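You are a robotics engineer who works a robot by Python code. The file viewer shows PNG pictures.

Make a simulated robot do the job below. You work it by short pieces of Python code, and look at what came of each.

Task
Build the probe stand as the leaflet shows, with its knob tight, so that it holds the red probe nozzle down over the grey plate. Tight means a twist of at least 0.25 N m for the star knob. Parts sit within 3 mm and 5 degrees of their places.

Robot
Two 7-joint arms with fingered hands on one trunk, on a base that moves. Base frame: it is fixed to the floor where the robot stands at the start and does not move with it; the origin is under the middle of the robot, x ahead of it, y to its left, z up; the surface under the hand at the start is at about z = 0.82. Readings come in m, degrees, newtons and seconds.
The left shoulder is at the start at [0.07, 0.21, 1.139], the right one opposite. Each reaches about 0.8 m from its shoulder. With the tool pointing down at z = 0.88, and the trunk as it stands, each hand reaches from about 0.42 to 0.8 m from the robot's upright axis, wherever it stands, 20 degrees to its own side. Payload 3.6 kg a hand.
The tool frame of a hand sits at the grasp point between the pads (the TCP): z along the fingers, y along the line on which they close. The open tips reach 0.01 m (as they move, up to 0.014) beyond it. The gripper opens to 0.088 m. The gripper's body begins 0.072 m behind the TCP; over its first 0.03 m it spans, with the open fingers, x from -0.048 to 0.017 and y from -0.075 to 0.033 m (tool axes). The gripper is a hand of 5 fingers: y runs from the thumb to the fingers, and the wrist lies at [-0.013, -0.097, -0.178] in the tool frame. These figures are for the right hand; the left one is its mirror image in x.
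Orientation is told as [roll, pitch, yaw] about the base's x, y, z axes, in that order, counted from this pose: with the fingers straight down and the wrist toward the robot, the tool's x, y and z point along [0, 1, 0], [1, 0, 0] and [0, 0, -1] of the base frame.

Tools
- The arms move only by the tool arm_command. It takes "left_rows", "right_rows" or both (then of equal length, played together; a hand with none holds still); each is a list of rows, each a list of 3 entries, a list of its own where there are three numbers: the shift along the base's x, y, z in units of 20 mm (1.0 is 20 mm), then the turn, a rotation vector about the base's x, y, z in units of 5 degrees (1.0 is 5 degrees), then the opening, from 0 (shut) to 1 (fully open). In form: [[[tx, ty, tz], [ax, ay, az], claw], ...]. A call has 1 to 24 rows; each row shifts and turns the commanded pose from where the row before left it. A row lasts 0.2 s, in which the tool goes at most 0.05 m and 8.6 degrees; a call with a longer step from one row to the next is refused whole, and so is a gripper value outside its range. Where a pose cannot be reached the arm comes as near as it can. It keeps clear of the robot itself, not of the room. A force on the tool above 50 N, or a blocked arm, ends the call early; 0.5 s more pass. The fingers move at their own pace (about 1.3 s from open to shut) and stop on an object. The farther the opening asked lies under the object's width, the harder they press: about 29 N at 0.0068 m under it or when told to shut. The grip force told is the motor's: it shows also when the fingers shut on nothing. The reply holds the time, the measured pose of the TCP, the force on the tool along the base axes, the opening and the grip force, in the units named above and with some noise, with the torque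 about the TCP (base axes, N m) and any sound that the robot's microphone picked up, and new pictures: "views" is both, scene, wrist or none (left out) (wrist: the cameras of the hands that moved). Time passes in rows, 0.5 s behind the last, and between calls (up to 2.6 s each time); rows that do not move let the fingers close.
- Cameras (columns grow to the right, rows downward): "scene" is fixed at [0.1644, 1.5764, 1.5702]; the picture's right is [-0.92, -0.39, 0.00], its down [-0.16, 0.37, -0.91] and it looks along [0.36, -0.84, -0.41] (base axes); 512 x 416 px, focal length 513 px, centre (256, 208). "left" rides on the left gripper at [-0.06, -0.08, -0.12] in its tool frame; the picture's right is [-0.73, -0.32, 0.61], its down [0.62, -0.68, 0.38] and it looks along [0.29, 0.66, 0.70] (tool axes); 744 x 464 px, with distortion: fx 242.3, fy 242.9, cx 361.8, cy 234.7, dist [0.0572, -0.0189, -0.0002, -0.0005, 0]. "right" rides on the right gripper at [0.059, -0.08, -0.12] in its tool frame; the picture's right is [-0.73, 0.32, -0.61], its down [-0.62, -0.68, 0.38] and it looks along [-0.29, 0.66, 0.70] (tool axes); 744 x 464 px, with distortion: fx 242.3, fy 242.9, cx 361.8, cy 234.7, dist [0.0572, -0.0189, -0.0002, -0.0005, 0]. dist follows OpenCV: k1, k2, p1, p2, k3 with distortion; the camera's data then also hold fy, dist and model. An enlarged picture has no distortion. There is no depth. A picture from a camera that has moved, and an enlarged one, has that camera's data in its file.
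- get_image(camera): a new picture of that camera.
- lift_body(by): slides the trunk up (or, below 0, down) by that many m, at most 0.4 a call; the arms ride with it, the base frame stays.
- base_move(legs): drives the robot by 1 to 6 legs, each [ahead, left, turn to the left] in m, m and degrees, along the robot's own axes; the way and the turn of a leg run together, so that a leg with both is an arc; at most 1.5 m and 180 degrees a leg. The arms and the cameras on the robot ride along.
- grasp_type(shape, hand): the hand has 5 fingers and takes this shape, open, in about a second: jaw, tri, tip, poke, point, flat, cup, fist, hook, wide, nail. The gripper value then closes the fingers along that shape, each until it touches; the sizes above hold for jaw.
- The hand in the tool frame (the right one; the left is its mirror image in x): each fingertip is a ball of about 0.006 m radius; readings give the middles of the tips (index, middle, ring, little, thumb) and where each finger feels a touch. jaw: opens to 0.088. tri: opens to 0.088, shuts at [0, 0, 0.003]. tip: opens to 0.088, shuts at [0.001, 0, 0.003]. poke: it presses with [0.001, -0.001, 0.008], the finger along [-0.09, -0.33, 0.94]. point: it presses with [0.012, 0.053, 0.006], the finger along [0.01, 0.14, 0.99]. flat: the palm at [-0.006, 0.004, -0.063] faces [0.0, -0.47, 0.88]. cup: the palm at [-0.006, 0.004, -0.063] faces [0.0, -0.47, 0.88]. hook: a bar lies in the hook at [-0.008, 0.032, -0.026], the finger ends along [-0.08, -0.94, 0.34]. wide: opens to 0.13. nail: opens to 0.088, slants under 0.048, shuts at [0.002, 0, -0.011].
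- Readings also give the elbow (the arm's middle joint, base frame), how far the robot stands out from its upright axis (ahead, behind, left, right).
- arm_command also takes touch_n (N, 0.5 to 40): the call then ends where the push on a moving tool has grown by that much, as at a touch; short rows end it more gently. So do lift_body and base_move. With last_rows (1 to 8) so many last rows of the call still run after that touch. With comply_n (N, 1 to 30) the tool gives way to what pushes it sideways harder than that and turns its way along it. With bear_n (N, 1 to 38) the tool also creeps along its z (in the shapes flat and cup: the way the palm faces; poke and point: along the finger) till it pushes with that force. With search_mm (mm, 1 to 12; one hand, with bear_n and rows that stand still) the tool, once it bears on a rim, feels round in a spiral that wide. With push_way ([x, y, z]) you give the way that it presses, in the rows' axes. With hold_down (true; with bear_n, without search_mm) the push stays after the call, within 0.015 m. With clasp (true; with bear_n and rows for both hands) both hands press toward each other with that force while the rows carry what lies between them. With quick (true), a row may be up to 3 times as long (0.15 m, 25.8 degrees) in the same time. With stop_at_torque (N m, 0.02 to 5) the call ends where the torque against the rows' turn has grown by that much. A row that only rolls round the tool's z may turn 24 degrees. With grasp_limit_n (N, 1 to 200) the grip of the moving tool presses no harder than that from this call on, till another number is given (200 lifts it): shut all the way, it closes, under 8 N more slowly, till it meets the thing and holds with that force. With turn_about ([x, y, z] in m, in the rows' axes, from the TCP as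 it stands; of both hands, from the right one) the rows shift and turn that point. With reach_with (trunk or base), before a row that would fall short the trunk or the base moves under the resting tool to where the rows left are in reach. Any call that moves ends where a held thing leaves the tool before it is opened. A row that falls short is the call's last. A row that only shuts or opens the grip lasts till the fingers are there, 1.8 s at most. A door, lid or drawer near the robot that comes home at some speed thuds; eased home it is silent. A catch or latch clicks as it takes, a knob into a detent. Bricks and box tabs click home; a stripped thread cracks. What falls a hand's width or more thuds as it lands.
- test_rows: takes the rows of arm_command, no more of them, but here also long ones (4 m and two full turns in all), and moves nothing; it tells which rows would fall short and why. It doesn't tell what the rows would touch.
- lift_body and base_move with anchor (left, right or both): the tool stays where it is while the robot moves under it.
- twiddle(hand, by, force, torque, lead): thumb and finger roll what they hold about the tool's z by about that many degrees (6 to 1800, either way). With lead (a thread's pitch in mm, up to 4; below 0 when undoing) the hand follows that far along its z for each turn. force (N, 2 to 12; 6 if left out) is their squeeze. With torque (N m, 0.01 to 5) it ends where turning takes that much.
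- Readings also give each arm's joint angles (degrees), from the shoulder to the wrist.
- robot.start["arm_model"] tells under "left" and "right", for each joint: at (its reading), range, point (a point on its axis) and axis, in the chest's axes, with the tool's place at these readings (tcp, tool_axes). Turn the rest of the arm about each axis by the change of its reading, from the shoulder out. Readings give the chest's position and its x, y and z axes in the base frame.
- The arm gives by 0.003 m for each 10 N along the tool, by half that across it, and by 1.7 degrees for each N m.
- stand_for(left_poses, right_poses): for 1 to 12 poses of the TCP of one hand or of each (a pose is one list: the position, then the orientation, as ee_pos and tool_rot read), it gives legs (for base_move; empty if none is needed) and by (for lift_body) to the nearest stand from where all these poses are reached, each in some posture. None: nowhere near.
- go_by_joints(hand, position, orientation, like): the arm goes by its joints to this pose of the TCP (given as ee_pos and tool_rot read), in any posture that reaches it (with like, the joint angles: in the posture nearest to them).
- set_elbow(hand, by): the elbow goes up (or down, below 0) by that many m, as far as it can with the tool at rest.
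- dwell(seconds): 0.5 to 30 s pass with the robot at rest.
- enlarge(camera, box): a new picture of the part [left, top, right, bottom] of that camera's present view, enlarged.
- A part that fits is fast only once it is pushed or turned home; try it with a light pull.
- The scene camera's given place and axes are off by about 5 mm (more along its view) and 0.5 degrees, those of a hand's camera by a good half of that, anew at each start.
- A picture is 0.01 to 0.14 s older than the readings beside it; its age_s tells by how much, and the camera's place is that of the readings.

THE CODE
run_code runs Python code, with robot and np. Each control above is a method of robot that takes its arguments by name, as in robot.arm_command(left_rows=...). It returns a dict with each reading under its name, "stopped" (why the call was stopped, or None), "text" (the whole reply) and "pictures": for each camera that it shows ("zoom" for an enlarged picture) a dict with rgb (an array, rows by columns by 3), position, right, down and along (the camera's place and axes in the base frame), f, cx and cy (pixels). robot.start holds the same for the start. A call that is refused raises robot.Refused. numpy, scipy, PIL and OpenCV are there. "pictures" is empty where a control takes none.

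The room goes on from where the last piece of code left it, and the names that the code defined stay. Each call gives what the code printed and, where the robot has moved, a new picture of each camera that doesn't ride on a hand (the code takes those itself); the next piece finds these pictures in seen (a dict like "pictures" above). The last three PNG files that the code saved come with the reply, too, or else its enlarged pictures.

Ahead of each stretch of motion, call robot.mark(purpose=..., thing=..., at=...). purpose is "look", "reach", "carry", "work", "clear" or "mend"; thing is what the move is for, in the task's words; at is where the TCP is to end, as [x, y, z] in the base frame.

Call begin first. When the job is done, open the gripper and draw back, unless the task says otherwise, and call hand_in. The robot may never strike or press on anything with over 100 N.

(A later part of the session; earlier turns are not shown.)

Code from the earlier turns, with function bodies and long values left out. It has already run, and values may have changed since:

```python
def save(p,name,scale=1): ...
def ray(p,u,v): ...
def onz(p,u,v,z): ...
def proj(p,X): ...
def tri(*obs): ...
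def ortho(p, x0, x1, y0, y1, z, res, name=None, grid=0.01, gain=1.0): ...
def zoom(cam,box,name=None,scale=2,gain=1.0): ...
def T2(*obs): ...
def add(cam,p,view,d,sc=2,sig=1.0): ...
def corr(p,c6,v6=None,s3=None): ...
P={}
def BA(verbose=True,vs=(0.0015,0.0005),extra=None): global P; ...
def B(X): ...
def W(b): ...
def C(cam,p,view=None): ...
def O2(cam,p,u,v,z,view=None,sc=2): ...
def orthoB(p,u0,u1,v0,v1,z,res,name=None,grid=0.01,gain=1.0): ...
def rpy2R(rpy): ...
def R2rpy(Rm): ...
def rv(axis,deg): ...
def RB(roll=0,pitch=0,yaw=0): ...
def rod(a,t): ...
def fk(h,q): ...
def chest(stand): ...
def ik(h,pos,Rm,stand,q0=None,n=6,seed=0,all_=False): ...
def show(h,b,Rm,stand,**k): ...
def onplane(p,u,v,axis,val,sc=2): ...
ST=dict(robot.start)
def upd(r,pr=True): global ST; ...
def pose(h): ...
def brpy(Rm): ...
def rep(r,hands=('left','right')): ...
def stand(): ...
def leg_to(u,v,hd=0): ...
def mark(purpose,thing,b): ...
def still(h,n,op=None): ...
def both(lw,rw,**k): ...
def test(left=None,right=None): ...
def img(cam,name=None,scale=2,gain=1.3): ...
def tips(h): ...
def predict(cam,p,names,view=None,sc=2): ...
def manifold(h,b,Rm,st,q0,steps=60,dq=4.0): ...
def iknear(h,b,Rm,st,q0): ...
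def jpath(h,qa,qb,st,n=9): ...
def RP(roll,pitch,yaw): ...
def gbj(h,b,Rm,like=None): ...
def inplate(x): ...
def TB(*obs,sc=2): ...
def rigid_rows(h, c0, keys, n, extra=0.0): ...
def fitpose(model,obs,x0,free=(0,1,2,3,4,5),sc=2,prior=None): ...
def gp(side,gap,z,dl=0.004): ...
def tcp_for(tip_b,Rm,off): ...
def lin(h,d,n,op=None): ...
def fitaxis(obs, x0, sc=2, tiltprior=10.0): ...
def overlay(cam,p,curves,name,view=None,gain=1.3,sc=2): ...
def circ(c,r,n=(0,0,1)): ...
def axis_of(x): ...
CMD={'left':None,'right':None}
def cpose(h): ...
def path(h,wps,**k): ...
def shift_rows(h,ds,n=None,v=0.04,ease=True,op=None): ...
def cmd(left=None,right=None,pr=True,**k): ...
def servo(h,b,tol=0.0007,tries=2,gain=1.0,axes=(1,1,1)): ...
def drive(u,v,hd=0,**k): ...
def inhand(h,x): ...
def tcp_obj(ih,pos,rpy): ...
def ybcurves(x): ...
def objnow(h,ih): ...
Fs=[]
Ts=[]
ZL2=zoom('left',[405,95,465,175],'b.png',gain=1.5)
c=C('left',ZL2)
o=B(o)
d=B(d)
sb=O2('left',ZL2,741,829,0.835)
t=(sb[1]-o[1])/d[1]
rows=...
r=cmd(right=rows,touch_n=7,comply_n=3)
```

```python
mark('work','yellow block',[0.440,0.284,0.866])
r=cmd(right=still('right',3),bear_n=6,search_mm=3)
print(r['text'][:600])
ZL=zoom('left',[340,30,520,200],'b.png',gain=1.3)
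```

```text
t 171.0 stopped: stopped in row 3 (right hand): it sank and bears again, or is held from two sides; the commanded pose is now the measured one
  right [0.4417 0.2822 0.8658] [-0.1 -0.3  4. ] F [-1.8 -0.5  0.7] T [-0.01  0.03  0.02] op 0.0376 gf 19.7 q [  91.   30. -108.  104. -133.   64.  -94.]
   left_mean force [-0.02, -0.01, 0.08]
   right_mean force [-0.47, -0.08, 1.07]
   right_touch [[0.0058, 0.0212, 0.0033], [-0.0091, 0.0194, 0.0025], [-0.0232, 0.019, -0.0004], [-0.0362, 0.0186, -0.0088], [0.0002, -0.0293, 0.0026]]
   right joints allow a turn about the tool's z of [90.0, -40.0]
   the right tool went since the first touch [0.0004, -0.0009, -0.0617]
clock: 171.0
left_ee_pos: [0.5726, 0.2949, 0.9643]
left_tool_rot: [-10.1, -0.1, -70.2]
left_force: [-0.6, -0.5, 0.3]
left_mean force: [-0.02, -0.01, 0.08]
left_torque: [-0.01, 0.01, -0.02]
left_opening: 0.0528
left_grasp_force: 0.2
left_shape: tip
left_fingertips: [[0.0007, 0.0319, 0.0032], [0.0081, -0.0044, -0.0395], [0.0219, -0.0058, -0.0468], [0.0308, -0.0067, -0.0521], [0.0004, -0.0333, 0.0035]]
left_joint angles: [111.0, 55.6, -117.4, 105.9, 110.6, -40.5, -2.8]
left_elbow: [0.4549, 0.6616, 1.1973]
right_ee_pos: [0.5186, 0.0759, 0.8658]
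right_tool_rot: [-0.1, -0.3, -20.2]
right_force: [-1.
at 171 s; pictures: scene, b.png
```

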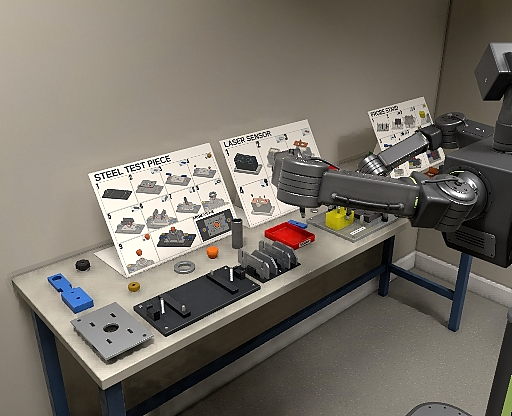

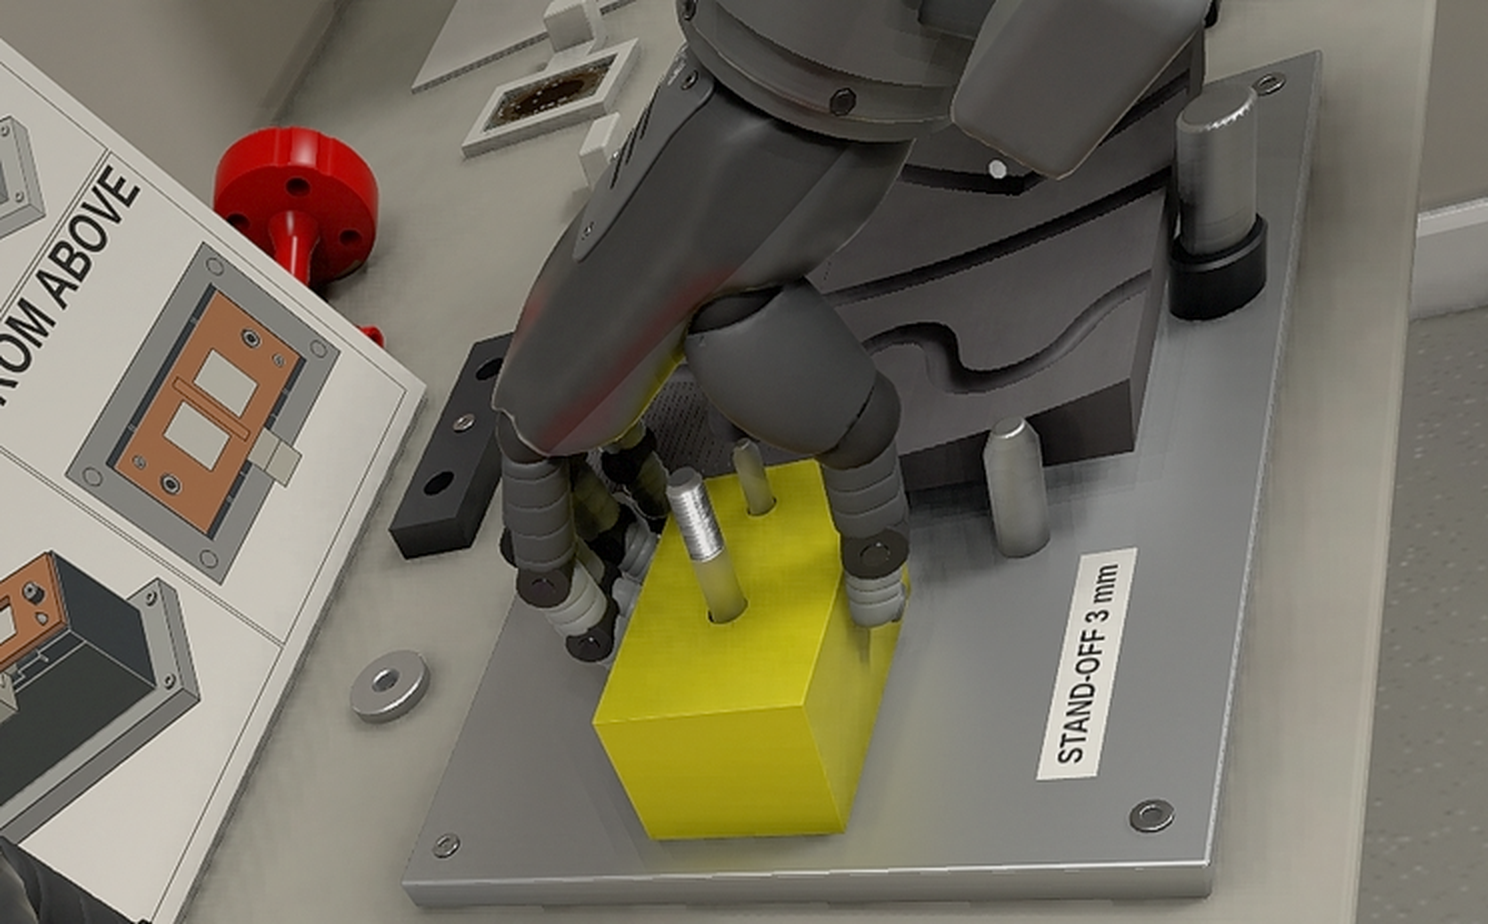

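```python
ZS1=zoom('scene',[35,245,120,325],'a.png',gain=1.5)
ZS2=zoom('scene',[60,245,145,290],'b.png',gain=1.8)
print({k:np.round(B(v),4).tolist() for k,v in P.items()})
```

```text
{'screw_FR': [0.3485, 0.0622, 0.8359], 'screw_BR': [0.5243, 0.0621, 0.8358], 'screw_BL': [0.5245, 0.3224, 0.8359], 'bushF': [0.3529, 0.1505, 0.8503], 'bushR': [0.4363, 0.0663, 0.8503], 'pinBR_top': [0.5176, 0.1024, 0.8689], 'pinBL_top': [0.5178, 0.1982, 0.8689], 'pinLB_top': [0.4858, 0.2318, 0.8689], 'pinLF_top': [0.3861, 0.2319, 0.869], 'dowel_top': [0.4364, 0.2575, 0.8966], 'washer': [0.5793, 0.246, 0.8297], 'pinA_top': [0.5862, 0.1604, 0.8687], 'railR_FL': [0.3769, 0.1076, 0.8505], 'railR_BL': [0.496, 0.1073, 0.8504], 'railL_FL': [0.3768, 0.2033, 0.8504], 'railL_BL': [0.4963, 0.2034, 0.8504], 'plateBL': [0.4964, 0.0198, 0.8617], 'plateFL': [0.3465, 0.0203, 0.8617], 'holdscrew': [0.5864, 0.1303, 0.8383], 'plateBR': [0.4959, -0.1298, 0.8619], 'plateFR': [0.3464, -0.1299, 0.8618], 'bush': [0.5381, -0.1238, 0.8412], 'nutR': [0.4764, -0.1745, 0.8387], 'blockscrew': [0.4614, -0.2497, 0.8369], 'stud_top': [0.4362, 0.2926, 0.915], 'nozzle': [0.6584, 0.0545, 0.8346], 'blueclamp': [0.5388, 0.3759, 0.8333], 'tail': [0.8208, 0.0219, 0.8357], 'pinB_top': [0.5859, 0.1004, 0.8687], 'screw_FL': [0.3485, 0.3224, 0.8359]}
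at 171 s; pictures: a.png, b.png
```

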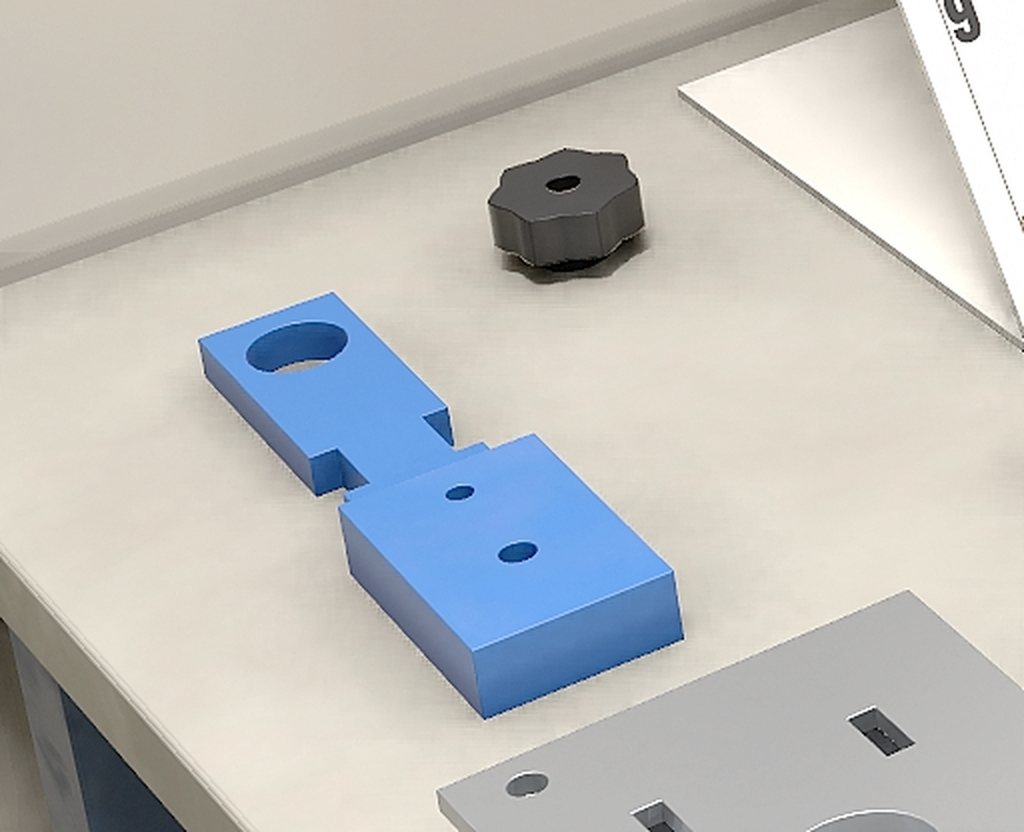

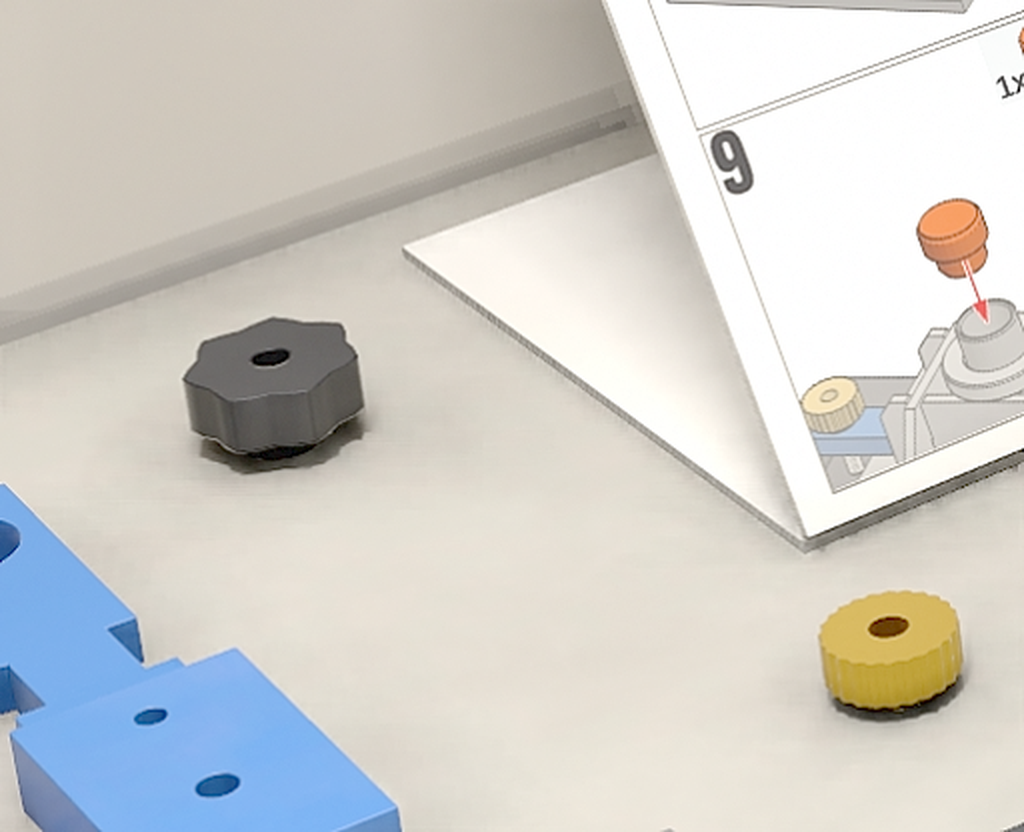

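```python
zt=0.8238
def hgt(cam,p,bot,top,z0):
    b=O2(cam,p,*bot,z0); c=C(cam,p); o,d=ray(c,top[0]/2,top[1]/2); o=B(o);d=B(d); t=((b-o)[:2]@d[:2])/(d[:2]@d[:2]); return np.round(b,4),np.round(o+t*d,4)
for n,bt,tp in [('NL',(484,718),(471,651)),('NR',(684,638),(675,570)),('FL',(351,573),(340,508)),('thinFL',(206,373),(199,340)),('notchL',(317,496),(308,458))]: print(n,*hgt('scene',ZS1,bt,tp,zt))
for n,uv,z in [('NL',(471,651),.020),('NR',(675,570),.020),('FR',(535,434),.020),('FL',(340,508),.020),('big',(518,551),.020),('sm',(459,492),.020),
 ('tFL',(199,340),.012),('tFR',(333,292),.012),('nLo',(308,458),.012),('nLi',(337,449),.012),('nRo',(448,406),.012),('nRi',(423,416),.012),('nRn',(483,443),.012),('bore',(297,345),.012),('boreL',(247,356),.012),('boreR',(348,335),.012),
 ('knob',(563,183),.024),('kL',(488,203),.024),('kR',(640,181),.024),('leafBL',(679,94),0.),('steelc',(908,591),.01),('steelc2',(440,790),.01)]:
    print(n,np.round(O2('scene',ZS1,*uv,zt+z),4))
print(np.round(O2('scene',ZS2,806,549,zt),4), np.round(O2('scene',ZS2,888,627,zt+0.016),4))
```

```text
NL [0.5671 1.1309 0.8238] [0.5672 1.1312 0.8427]
NR [0.5655 1.0815 0.8238] [0.5653 1.0811 0.8432]
FL [0.6461 1.1292 0.8238] [0.646  1.1289 0.8426]
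thinFL [0.7602 1.1191 0.8238] [0.7603 1.1192 0.8339]
notchL [0.6847 1.1214 0.8238] [0.6848 1.1218 0.8351]
NL [0.5656 1.1317 0.8438]
NR [0.5644 1.0815 0.8438]
FR [0.6433 1.0801 0.8438]
FL [0.6441 1.1296 0.8438]
big [0.5973 1.1057 0.8438]
sm [0.6312 1.1052 0.8438]
tFL [0.757  1.1202 0.8358]
tFR [0.7566 1.0847 0.8358]
nLo [0.6837 1.1221 0.8358]
nLi [0.6828 1.1151 0.8358]
nRo [0.6831 1.0861 0.8358]
nRi [0.6829 1.0927 0.8358]
nRn [0.6607 1.0869 0.8358]
bore [0.7374 1.1024 0.8358]
boreL [0.7409 1.1141 0.8358]
boreR [0.7332 1.0907 0.8358]
knob [0.7488 1.0227 0.8478]
kL [0.7523 1.0422 0.8478]
kR [0.7359 1.007  0.8478]
leafBL [0.8156 0.96   0.8238]
steelc [0.533  1.0384 0.8338]
steelc2 [0.5334 1.1552 0.8338]
[0.6265 0.9554 0.8238] [0.562  0.9699 0.8398]
at 171 s; pictures: none, as the robot has not moved
```

```python
qR=np.array(ST['right_joint angles']); qL=np.array(ST['left_joint angles'])
def bestm(h,b,Rm,st,q0):
    q,e=iknear(h,b,Rm,st,q0)
    if e>0.002: return None
    m=manifold(h,b,Rm,st,q,steps=25); m=max(m,key=lambda t:t[0]); return round(m[0]),np.round(m[1]).astype(int).tolist(),np.round(m[2],2).tolist()
for u0 in(-0.03,0.02):
  for v0 in (0.85,0.95,1.05,1.15,1.25):
    st=(u0,v0,0,1.14)
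    print(u0,v0,'R',bestm('right',[0.62,1.106,0.835],RB(0,0,89),st,qR))
    for yw in(-30,-60): print('      L',yw,bestm('left',[0.749,1.023,0.84],RB(0,0,yw),st,qL))
```

```text
-0.03 0.85 R None
      L -30 None
      L -60 None
-0.03 0.95 R None
      L -30 None
      L -60 None
-0.03 1.05 R None
      L -30 None
      L -60 None
-0.03 1.15 R None
      L -30 None
      L -60 None
-0.03 1.25 R None
      L -30 None
      L -60 None
0.02 0.85 R None
      L -30 (23, [84, 12, -122, 25, 138, -38, -32], [0.39, 1.1, 1.1])
      L -60 None
0.02 0.95 R None
      L -30 (9, [77, -2, -75, 11, 86, -45, -24], [0.39, 1.12, 1.08])
      L -60 None
0.02 1.05 R None
      L -30 None
      L -60 None
0.02 1.15 R None
      L -30 None
      L -60 None
0.02 1.25 R None
      L -30 None
      L -60 None
at 171 s; pictures: none, as the robot has not moved
```

```python
import time
t0=time.time()
def sols(h,b,Rm,st,q0,n=6):
    o=[x for x in ik(h,W(b),Rm,st,q0=q0,n=n,all_=True) if x[0]<0.001 and x[2][0]>10]
    o.sort(key=lambda x:-x[1]); out=[];seen_=set()
    for x in o:
        k=(np.sign(x[2][4]*x[2][5]),np.sign(x[2][2]),np.sign(x[2][4]))
        if k not in seen_: seen_.add(k); out.append((round(x[1]),np.round(x[2]).astype(int).tolist()))
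    return out
for hd in(0,20,40):
  for u0 in(0.02,):
    for v0 in (0.8,0.95,1.1,1.25):
      st=(u0,v0,hd,1.14)
      print(hd,u0,v0,'R',sols('right',[0.62,1.106,0.835],RB(0,0,89),st,qR))
print(time.time()-t0)
```

```text
0 0.02 0.8 R []
0 0.02 0.95 R []
0 0.02 1.1 R [(24, [79, 11, -96, 48, -58, 57, 115])]
0 0.02 1.25 R [(18, [80, 30, -97, 54, -53, 63, 102]), (2, [95, -16, 136, 54, 89, 79, 52])]
20 0.02 0.8 R []
20 0.02 0.95 R [(36, [81, 24, -100, 61, -64, 44, 136])]
20 0.02 1.1 R [(33, [78, 48, -95, 79, -66, 48, 128]), (7, [104, -16, 140, 79, 97, 72, 47])]
20 0.02 1.25 R [(25, [72, 66, -89, 79, -58, 56, 109])]
40 0.02 0.8 R [(24, [82, 31, -102, 59, -68, 39, 148]), (2, [93, -21, 126, 59, 109, 62, 80])]
40 0.02 0.95 R [(23, [77, 59, -95, 86, -77, 40, 149]), (10, [104, -12, 137, 86, 106, 68, 51])]
40 0.02 1.1 R [(38, [63, 81, -83, 96, -67, 43, 130])]
40 0.02 1.25 R [(34, [50, 97, -79, 91, -42, 47, 98])]
9.364818334579468
at 171 s; pictures: none, as the robot has not moved
```

```python
q0=np.array([85,35,-105,85,-100,50,-150.])
for hd in(45,55,65):
  for u0,v0 in((0.05,0.75),(0.05,0.85),(0.0,0.9),(0.05,0.95)):
      st=(u0,v0,hd,1.14)
      print(hd,u0,v0,'R',bestm('right',[0.62,1.106,0.835],RB(0,0,89),st,q0))
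for u0,v0,hd in((0.05,0.8,0),(0.05,0.85,0),(0.06,0.85,-10),(0.05,0.9,-10),(0.05,0.8,10),(0.08,0.8,0)):
    st=(u0,v0,hd,1.14)
    for yw in(-20,-35): print(st,'L',yw,bestm('left',[0.749,1.023,0.84],RB(0,0,yw),st,qL))
```

```text
45 0.05 0.75 R None
45 0.05 0.85 R None
45 0.0 0.9 R None
45 0.05 0.95 R None
55 0.05 0.75 R None
55 0.05 0.85 R None
55 0.0 0.9 R None
55 0.05 0.95 R None
65 0.05 0.75 R None
65 0.05 0.85 R None
65 0.0 0.9 R None
65 0.05 0.95 R None
(0.05, 0.8, 0, 1.14) L -20 (44, [83, 31, -103, 53, 93, -36, 3], [0.39, 1.15, 1.1])
(0.05, 0.8, 0, 1.14) L -35 (41, [83, 28, -105, 43, 119, -39, -32], [0.4, 1.13, 1.1])
(0.05, 0.85, 0, 1.14) L -20 (44, [83, 27, -103, 55, 86, -37, 13], [0.4, 1.17, 1.1])
(0.05, 0.85, 0, 1.14) L -35 (43, [82, 25, -103, 46, 109, -38, -21], [0.41, 1.16, 1.1])
(0.06, 0.85, -10, 1.14) L -20 (43, [84, 47, -104, 74, 74, -37, 27], [0.42, 1.21, 1.11])
(0.06, 0.85, -10, 1.14) L -35 (45, [82, 47, -100, 68, 95, -36, -6], [0.42, 1.21, 1.1])
(0.05, 0.9, -10, 1.14) L -20 (43, [84, 40, -104, 70, 72, -38, 32], [0.43, 1.23, 1.11])
(0.05, 0.9, -10, 1.14) L -35 (45, [82, 40, -101, 64, 92, -36, 0], [0.43, 1.22, 1.1])
(0.05, 0.8, 10, 1.14) L -20 (23, [85, 5, -124, 25, 134, -36, -22], [0.38, 1.07, 1.1])
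(0.05, 0.8, 10, 1.14) L -35 None
(0.08, 0.8, 0, 1.14) L -20 (44, [83, 38, -103, 67, 83, -36, 15], [0.41, 1.18, 1.1])
(0.08, 0.8, 0, 1.14) L -35 (44, [83, 36, -103, 59, 106, -37, -19], [0.41, 1.17, 1.1])
at 171 s; pictures: none, as the robot has not moved
```

```python
q1=np.array([81,24,-100,61,116,-44,-44.])
for u0 in(0.05,0.09):
  for v0 in(0.9,0.95,1.0,1.05):
    for hd in(0,10):
      st=(u0,v0,hd,1.14)
      a=bestm('right',[0.62,1.106,0.835],RB(0,0,89),st,q1); b_=bestm('left',[0.749,1.023,0.84],RB(0,0,-22),st,qL)
      print(st,'R',a and a[:2],'L',b_ and b_[:2])
S0=img('scene','a.png',gain=1.8)
ZS3=zoom('scene',[0,300,145,416],'b.png',gain=2.0)
```

```text
(0.05, 0.9, 0, 1.14) R None L (43, [83, 21, -104, 53, 84, -37, 16])
(0.05, 0.9, 10, 1.14) R (21, [77, -2, -91, 41, 108, -51, -47]) L (19, [77, -4, -89, 21, 89, -43, -9])
(0.05, 0.95, 0, 1.14) R (11, [76, -12, -91, 30, 113, -56, -58]) L (38, [78, 15, -93, 50, 73, -43, 20])
(0.05, 0.95, 10, 1.14) R (33, [79, 10, -95, 56, 110, -48, -44]) L None
(0.05, 1.0, 0, 1.14) R (23, [76, 0, -90, 47, 109, -55, -53]) L (30, [77, 7, -89, 44, 69, -45, 21])
(0.05, 1.0, 10, 1.14) R (39, [85, 18, -108, 66, 122, -41, -48]) L None
(0.05, 1.05, 0, 1.14) R (32, [82, 9, -103, 56, 123, -49, -57]) L (20, [77, -3, -90, 32, 70, -44, 20])
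(0.05, 1.05, 10, 1.14) R (39, [86, 26, -108, 72, 122, -42, -50]) L None
(0.09, 0.9, 0, 1.14) R (9, [75, -14, -90, 38, 104, -53, -46]) L (42, [84, 29, -104, 71, 71, -39, 31])
(0.09, 0.9, 10, 1.14) R (28, [75, 5, -89, 60, 96, -49, -32]) L (34, [76, 11, -89, 54, 71, -45, 16])
(0.09, 0.95, 0, 1.14) R (21, [74, -2, -89, 55, 100, -52, -41]) L (41, [85, 22, -106, 68, 70, -39, 38])
(0.09, 0.95, 10, 1.14) R (38, [80, 15, -98, 71, 103, -43, -31]) L (28, [76, 5, -90, 50, 68, -45, 20])
(0.09, 1.0, 0, 1.14) R (31, [76, 8, -92, 65, 103, -50, -41]) L (38, [83, 15, -103, 64, 67, -43, 40])
(0.09, 1.0, 10, 1.14) R (41, [83, 23, -103, 79, 107, -40, -34]) L (19, [76, -4, -89, 44, 66, -46, 22])
(0.09, 1.05, 0, 1.14) R (38, [85, 15, -106, 72, 118, -42, -47]) L (30, [77, 7, -90, 57, 58, -49, 38])
(0.09, 1.05, 10, 1.14) R (40, [83, 31, -103, 85, 107, -41, -37]) L (9, [76, -14, -89, 31, 67, -45, 20])
at 171 s; pictures: a.png, b.png
```

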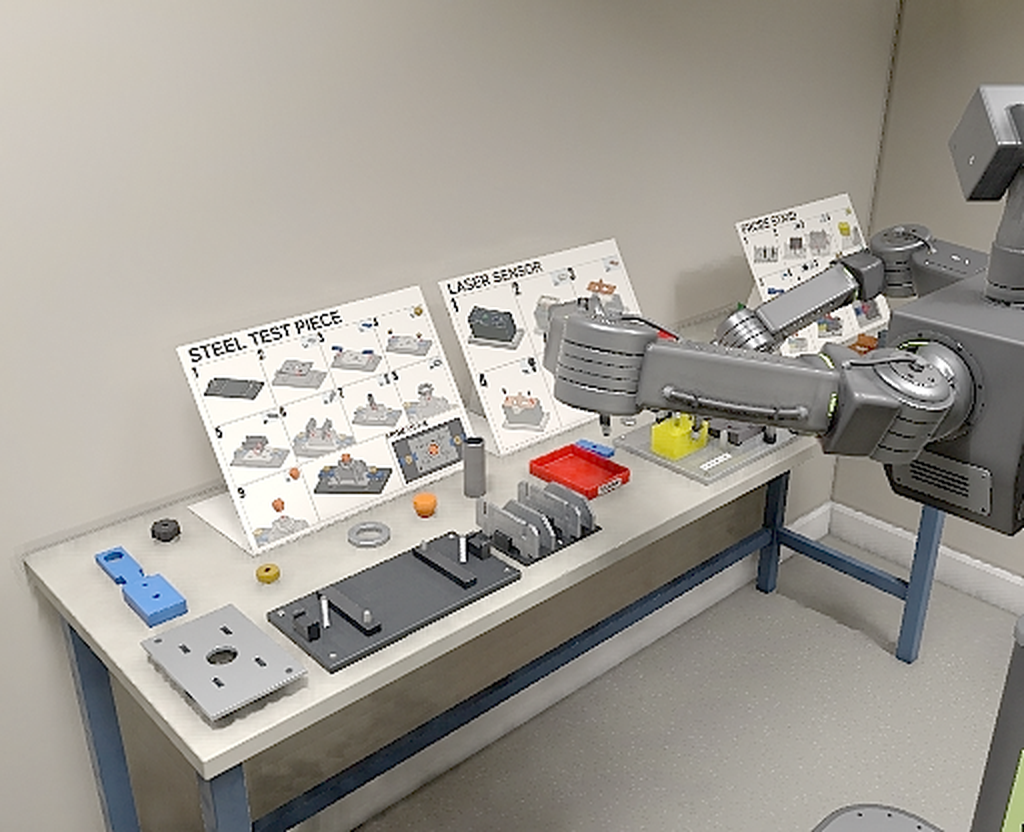

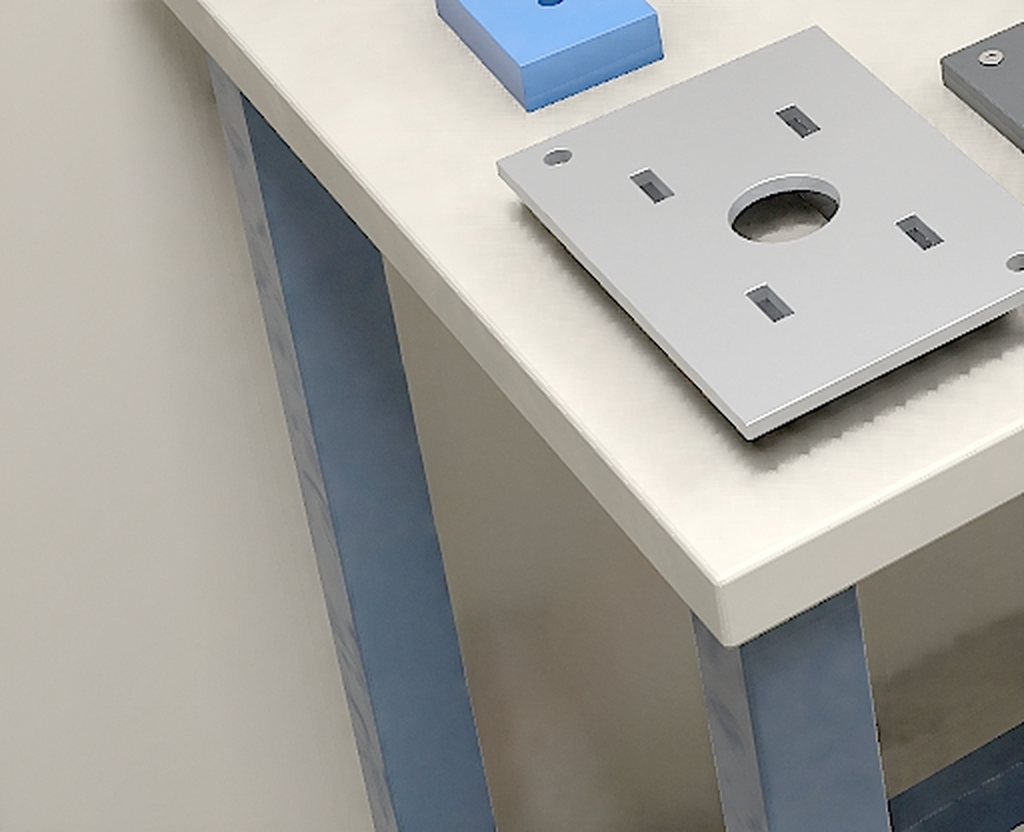

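```python
ZB=zoom('left',[560,230,744,464],'a.png',gain=1.6)
ZB2=zoom('scene',[390,370,512,416],'b.png',gain=1.6)
print(robot.start['text'][:3000])
```

```text
clock: 0.0
left_ee_pos: [0.4096, -0.0331, 1.0876]
left_tool_rot: [0.0, 0.0, 0.0]
left_force: [0.7, -0.5, 0.2]
left_torque: [-0.01, -0.03, 0.02]
left_opening: 0.088
left_grasp_force: 0.0
left_shape: jaw
left_fingertips: [[-0.005, 0.0496, 0.0019], [0.0095, 0.0501, 0.0026], [0.0228, 0.0499, -0.0006], [0.036, 0.0478, -0.0158], [0.0002, -0.0493, 0.0012]]
left_joint angles: [128.7, 16.1, -100.1, 118.6, 86.8, -80.8, 102.7]
left_elbow: [0.3075, 0.2695, 1.3241]
right_ee_pos: [0.3604, -0.3624, 1.1874]
right_tool_rot: [0.1, 0.0, 0.0]
right_force: [0.4, 0.6, -0.1]
right_torque: [0.02, 0.04, 0.02]
right_opening: 0.0874
right_grasp_force: 0.0
right_shape: jaw
right_fingertips: [[0.0047, 0.0495, 0.0026], [-0.0091, 0.05, 0.003], [-0.0227, 0.05, 0.0002], [-0.0363, 0.0484, -0.0161], [0.001, -0.0501, 0.0006]]
right_joint angles: [37.7, 109.6, 0.9, 122.7, -72.6, 80.9, -148.7]
right_elbow: [0.0288, -0.4984, 1.2384]
trunk travel left (down, up): [-0.675, 0.265]
robot x, y, heading: [-0.0002, 0.0012, 0.1]
stands out: [0.474, 0.267, 0.328, 0.576]
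chest position: [0.001, -0.0017, 1.14]
chest axes: [[1.0, 0.0, -0.0017], [0.0, 1.0, 0.0014], [0.0017, -0.0014, 1.0]]
at 171 s; pictures: a.png, b.png
```

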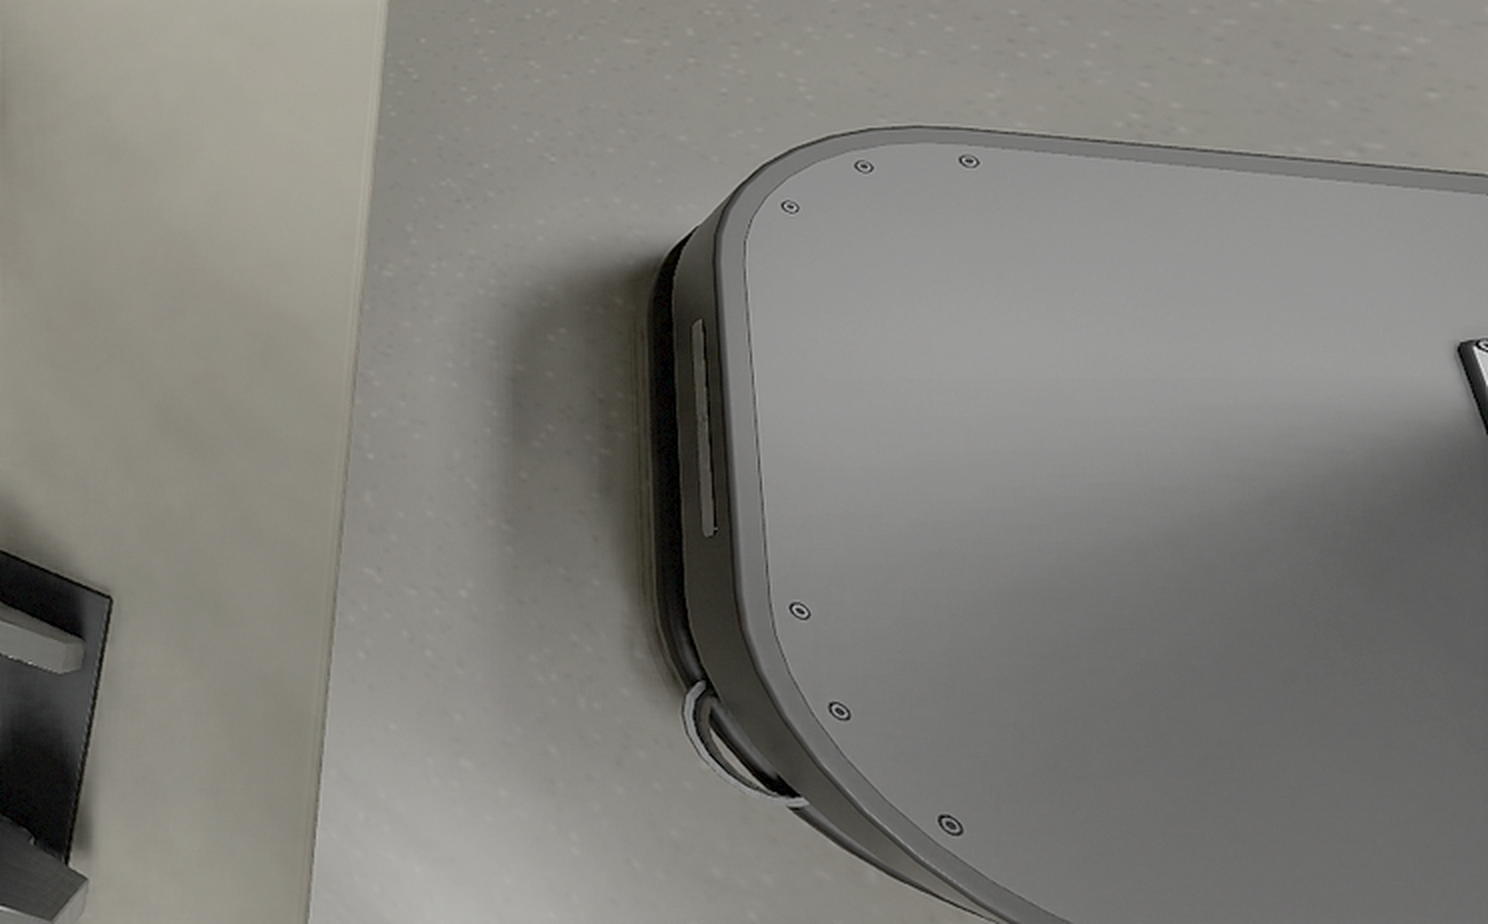

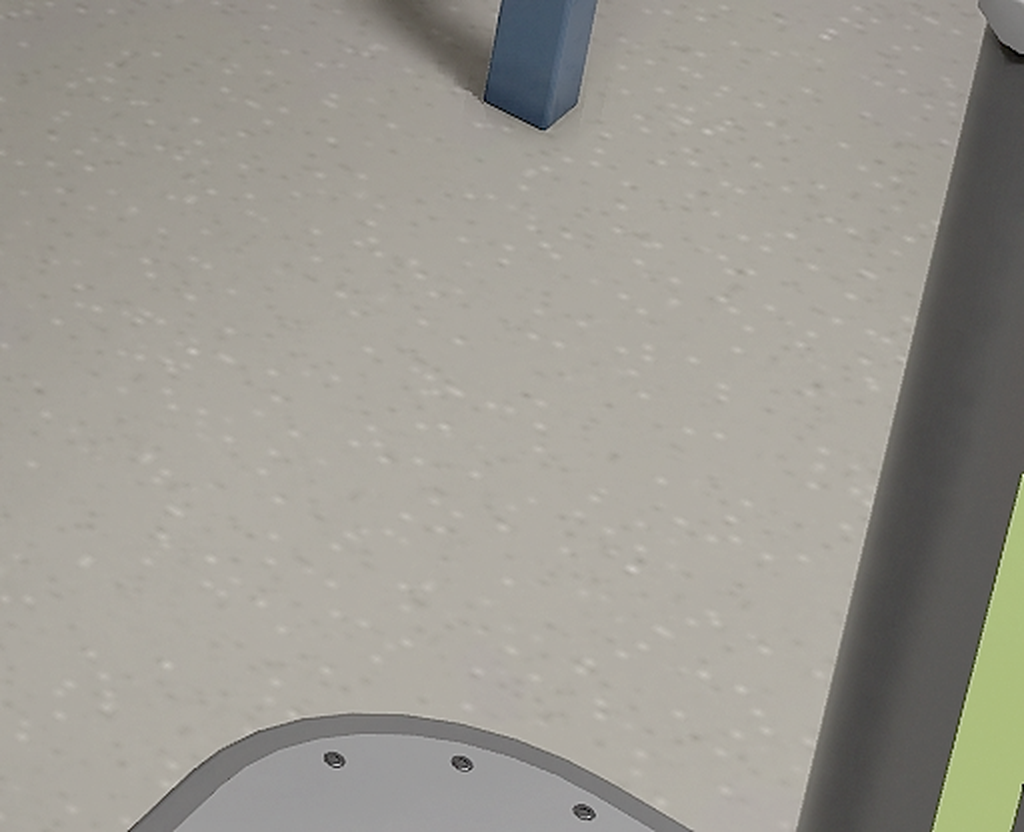

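```python
for a,b_ in [((790,207),(335,760)),((864,167),(462,764)),((968,161),(584,812))]:
    X,e=TB(('left',ZB,*a),('scene',ZB2,*b_)); print(np.round(X-np.array([*stand()[:2],0]),3),e)
zb=X[2]
for uv in [(1100,142),(920,126),(760,170),(718,260),(735,580),(790,735),(900,850),(1020,922)]:
    print(np.round(O2('left',ZB,*uv,zb)-np.array([*stand()[:2],0]),3))
print('bumper',[np.round(O2('left',ZB,*uv,0.06)-np.array([*stand()[:2],0]),3) for uv in [(648,320),(655,600),(690,745)]])
print('leg R', O2('scene',ZB2,545,129,0.0), O2('scene',ZB2,485,102,0.0),O2('scene',ZB2,578,102,0.0))
print('corner',O2('scene',ZS3,722,584,0.8238))
```

```text
[ 0.188 -0.147  0.247] [1.7, 1.7]
[ 0.152 -0.183  0.247] [1.6, 1.6]
[ 0.107 -0.196  0.247] [1.7, 1.7]
[ 0.054 -0.217  0.247]
[ 0.126 -0.216  0.247]
[ 0.202 -0.17   0.247]
[ 0.225 -0.1    0.247]
[0.226 0.1   0.247]
[0.207 0.173 0.247]
[0.17  0.208 0.247]
[0.132 0.219 0.247]
bumper [array([ 0.224, -0.104,  0.06 ]), array([0.224, 0.109, 0.06 ]), array([0.208, 0.196, 0.06 ])]
leg R [ 0.354  -0.5772  0.    ] [ 0.3901 -0.5747  0.    ] [ 0.3535 -0.6148  0.    ]
corner [0.3112 1.1887 0.8238]
at 171 s; pictures: none, as the robot has not moved
```

```python
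st=stand(); print(st)
up=[0.435,0.275,0.96]
qa,e=iknear('right',up,RB(0,0,4),st,qR); print(np.round(qa),e)
for b_,R_ in [([0.35,0.20,1.03],RB(0,0,55)),([0.36,0.16,1.05],RP(0,-20,45))]:
    bm=bestm('right',b_,R_,st,np.array([100,35,-105,110,80,-60,30.])); print(bm)
    jpath('right',qa,np.array(bm[1],float),st)
```

```text
(np.float64(-0.1128585434532252), np.float64(0.3381878755508785), np.float64(0.3500000000000014), 1.1398)
[ 101.   33. -104.  107. -120.   69. -101.] 2.3465577153791e-06
(25, [109, 60, -99, 119, 99, -55, 4], [0.13, -0.12, 1.19])
  tcp [0.435 0.275 0.96 ] z [-0.  0. -1.] wrist [0.339 0.256 1.138] elbow [ 0.23 -0.01  1.19]
  tcp [0.371 0.336 0.974] z [-0.33  0.51 -0.79] wrist [0.339 0.237 1.148] elbow [ 0.22 -0.03  1.19]
  tcp [0.341 0.384 1.041] z [-0.37  0.89 -0.28] wrist [0.337 0.218 1.158] elbow [ 0.21 -0.04  1.19]
  tcp [0.36  0.396 1.123] z [-0.05  0.97  0.24] wrist [0.334 0.2   1.168] elbow [ 0.2  -0.06  1.19]
  tcp [0.413 0.367 1.177] z [0.48 0.75 0.46] wrist [0.33  0.182 1.178] elbow [ 0.18 -0.07  1.2 ]
  tcp [0.465 0.311 1.177] z [0.9  0.38 0.24] wrist [0.325 0.164 1.187] elbow [ 0.17 -0.08  1.2 ]
  tcp [0.479 0.253 1.13 ] z [ 0.96  0.06 -0.28] wrist [0.319 0.147 1.195] elbow [ 0.16 -0.1   1.2 ]
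  tcp [0.438 0.214 1.069] z [ 0.61 -0.07 -0.79] wrist [0.311 0.13  1.203] elbow [ 0.14 -0.11  1.2 ]
  tcp [0.349 0.2   1.033] z [ 0.01 -0.   -1.  ] wrist [0.303 0.114 1.211] elbow [ 0.13 -0.12  1.19]
(17, [43, 64, -25, 127, 81, -61, 6], [0.08, -0.14, 1.05])
  tcp [0.435 0.275 0.96 ] z [-0.  0. -1.] wrist [0.339 0.256 1.138] elbow [ 0.23 -0.01  1.19]
  tcp [0.361 0.363 0.983] z [-0.36  0.6  -0.72] wrist [0.333 0.241 1.143] elbow [ 0.22 -0.03  1.16]
  tcp [0.327 0.409 1.075] z [-0.4   0.92 -0.06] wrist [0.329 0.22  1.149] elbow [ 0.21 -0.05  1.13]
  tcp [0.349 0.394 1.176] z [-0.05  0.84  0.54] wrist [0.324 0.193 1.155] elbow [ 0.19 -0.06  1.1 ]
  tcp [0.405 0.331 1.232] z [0.48 0.5  0.72] wrist [0.317 0.163 1.161] elbow [ 0.17 -0.08  1.08]
  tcp [0.457 0.255 1.223] z [0.89 0.16 0.42] wrist [0.307 0.131 1.166] elbow [ 0.15 -0.1   1.07]
  tcp [0.472 0.197 1.166] z [ 0.99  0.02 -0.15] wrist [0.295 0.099 1.171] elbow [ 0.13 -0.11  1.06]
  tcp [0.438 0.168 1.099] z [ 0.73  0.09 -0.68] wrist [0.279 0.07  1.178] elbow [ 0.1  -0.13  1.05]
  tcp [0.358 0.161 1.052] z [ 0.24  0.24 -0.94] wrist [0.261 0.044 1.186] elbow [ 0.08 -0.14  1.05]
at 171 s; pictures: none, as the robot has not moved
```

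```python
p0=B(pose('right')[0]); CMD['right']=None
mark('clear','yellow block',[0.42,0.245,0.99])
rows=still('right',1,0.8)+path('right',[(p0+[0,0,0.03],None,0.8),(p0+[-0.002,-0.003,0.075],None,0.8),([0.42,0.245,0.99],RB(0,0,10),0.8)],v=0.035,op0=0.8)
cmd(right=rows)
qa=np.array(ST['right_joint angles'])
opts=[([0.38,0.19,1.05],RP(0,-10,55)),([0.41,0.20,1.09],RP(0,-30,50))]
for b_,R_ in opts:
    q,e=iknear('right',b_,R_,stand(),np.array([100,45,-100,110,85,-45,10.])); print(np.round(q),e)
    mark('reach','blue arm',b_)
    try:
        gbj('right',b_,R_,like=q); CMD['right']=None; break
    except robot.Refused as ex: print('refused',ex)
```

```text
t 174.0 stopped: None
  right [0.4206 0.2463 0.9903] [-0.1 -0.2 10. ] F [ 1. -1.  0.] T [-0.02 -0.01  0.01] op 0.07 gf 0.0 q [ 104.   41. -101.  114. -116.   68. -110.]
   right joints allow a turn about the tool's z of [90.0, -40.0]
   lag mm right [0.6 1.3 0.3]
[104.  64. -94. 115. 102. -48.  -4.] 3.410614328079248e-07
t 178.0 stopped: None
  left [0.3998 0.5035 0.9651] [-10.   -0.1 -45.8] F [0.3 0.8 0. ] T [-0.01  0.01  0.  ] op 0.0528 gf 0.1 q [ 111.   56. -118.  106.  110.  -40.   -3.]
  right [0.3798 0.1889 1.0506] [-0.1 -9.9 55. ] F [-0.8 -0.4 -0.3] T [-0.01  0.03  0.01] op 0.0706 gf 0.0 q [100.  64. -89. 116. 100. -50.  -3.]
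at 178 s; pictures: scene
```

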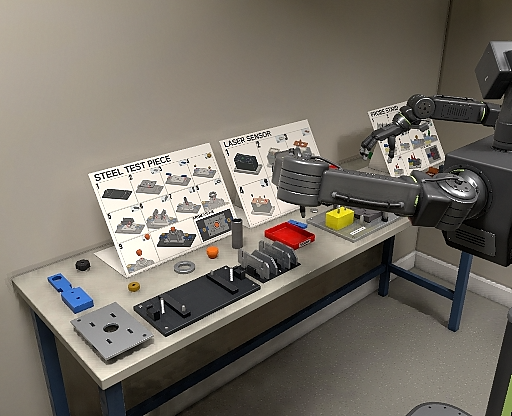

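```python
R7=img('right','a.png'); ZL=zoom('left',[340,30,520,200],'b.png',gain=1.3); ZS=zoom('scene',[310,185,395,250],'c.png',gain=1.5)
```

```text
at 178 s; pictures: a.png, b.png, c.png
```

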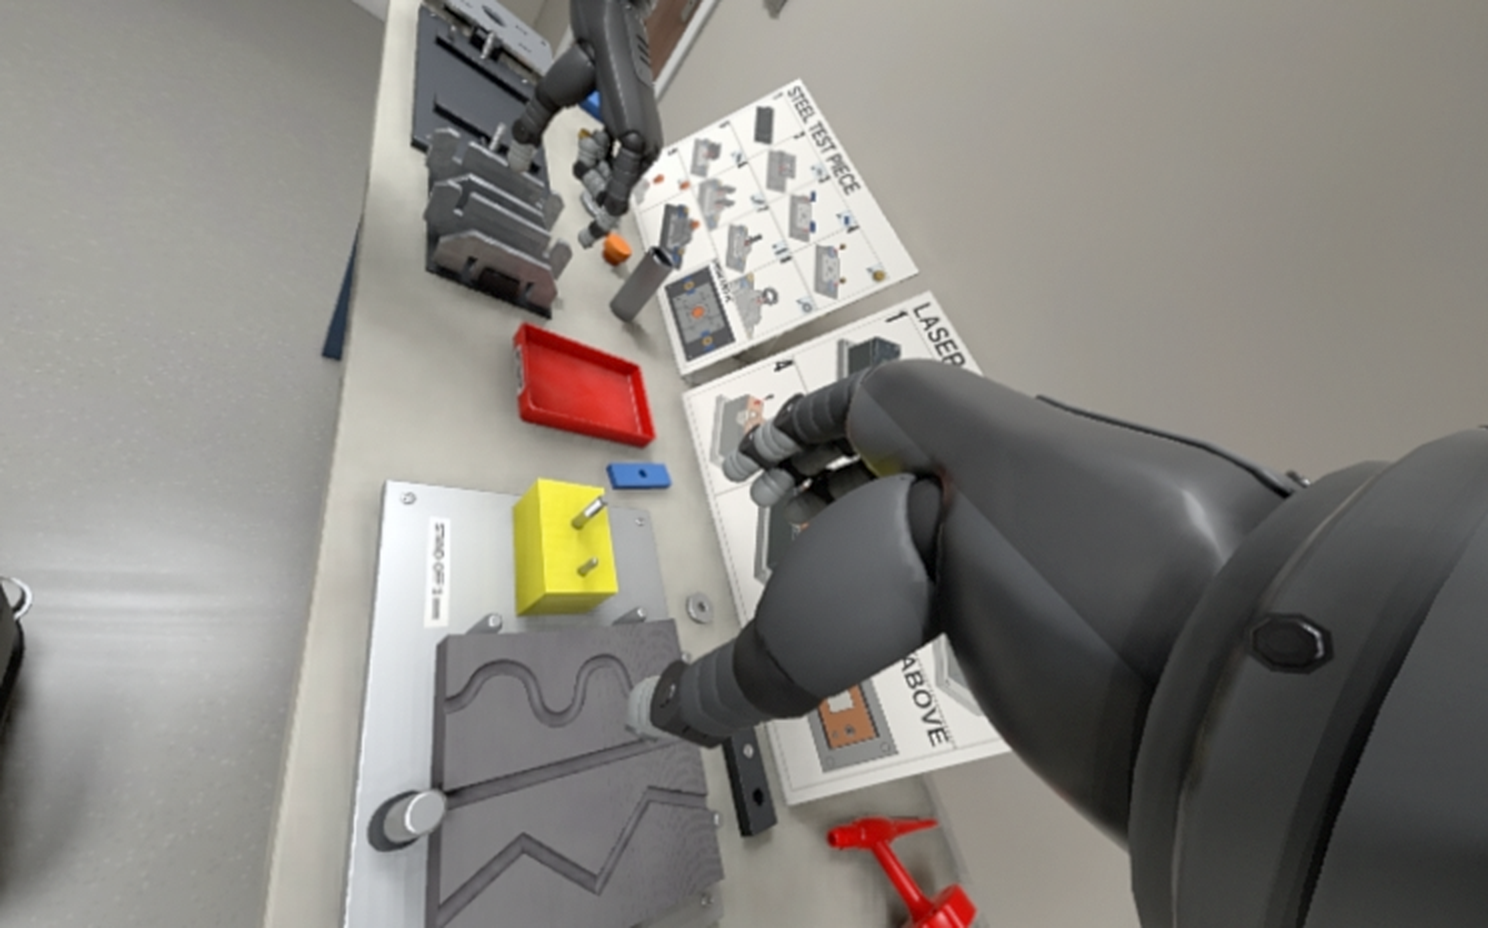

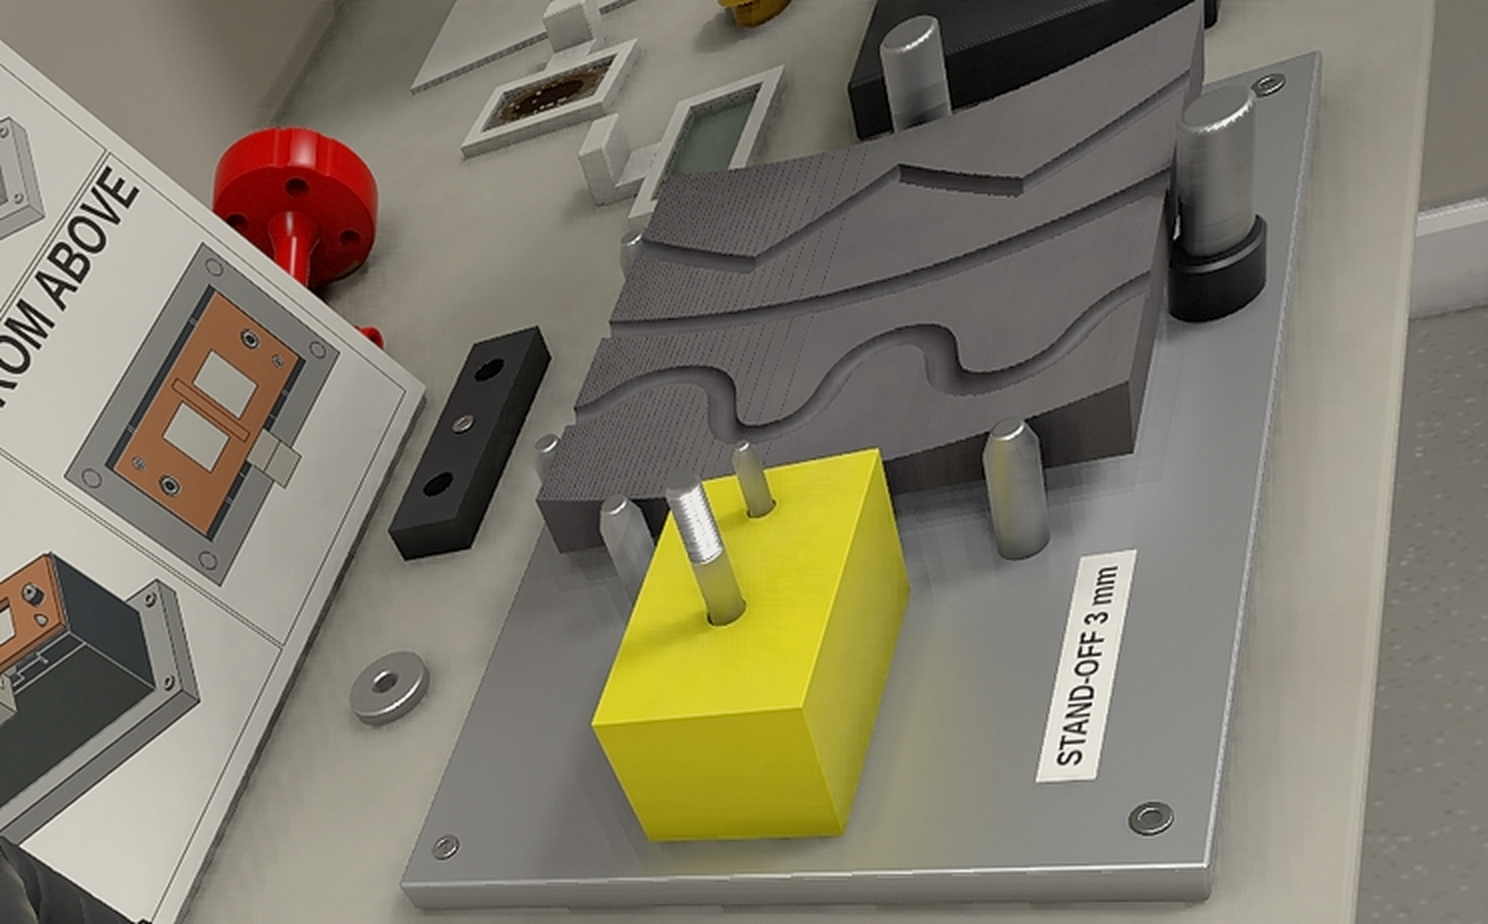

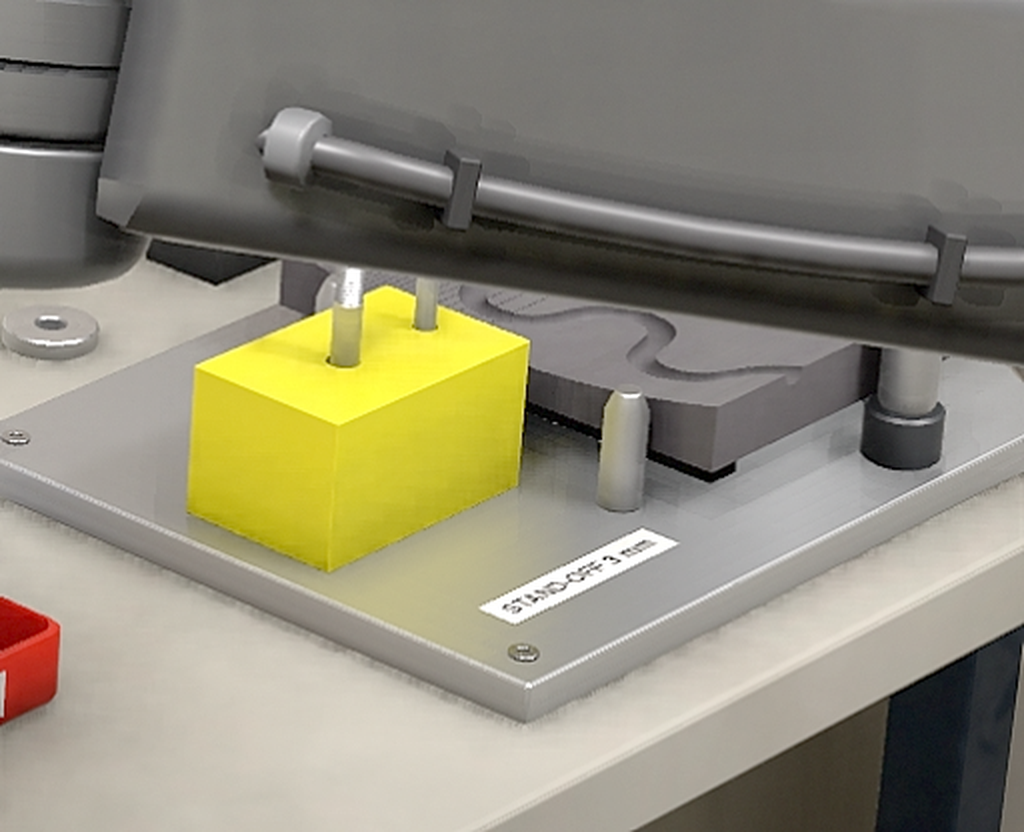

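```python
ZPr=zoom('right',[400,385,510,464],'a.png',gain=1.3); ZPl=zoom('left',[315,35,385,105],'b.png',gain=1.5); ZWr=zoom('right',[270,230,370,330],'c.png',gain=1.3)
```

```text
at 178 s; pictures: a.png, b.png, c.png
```

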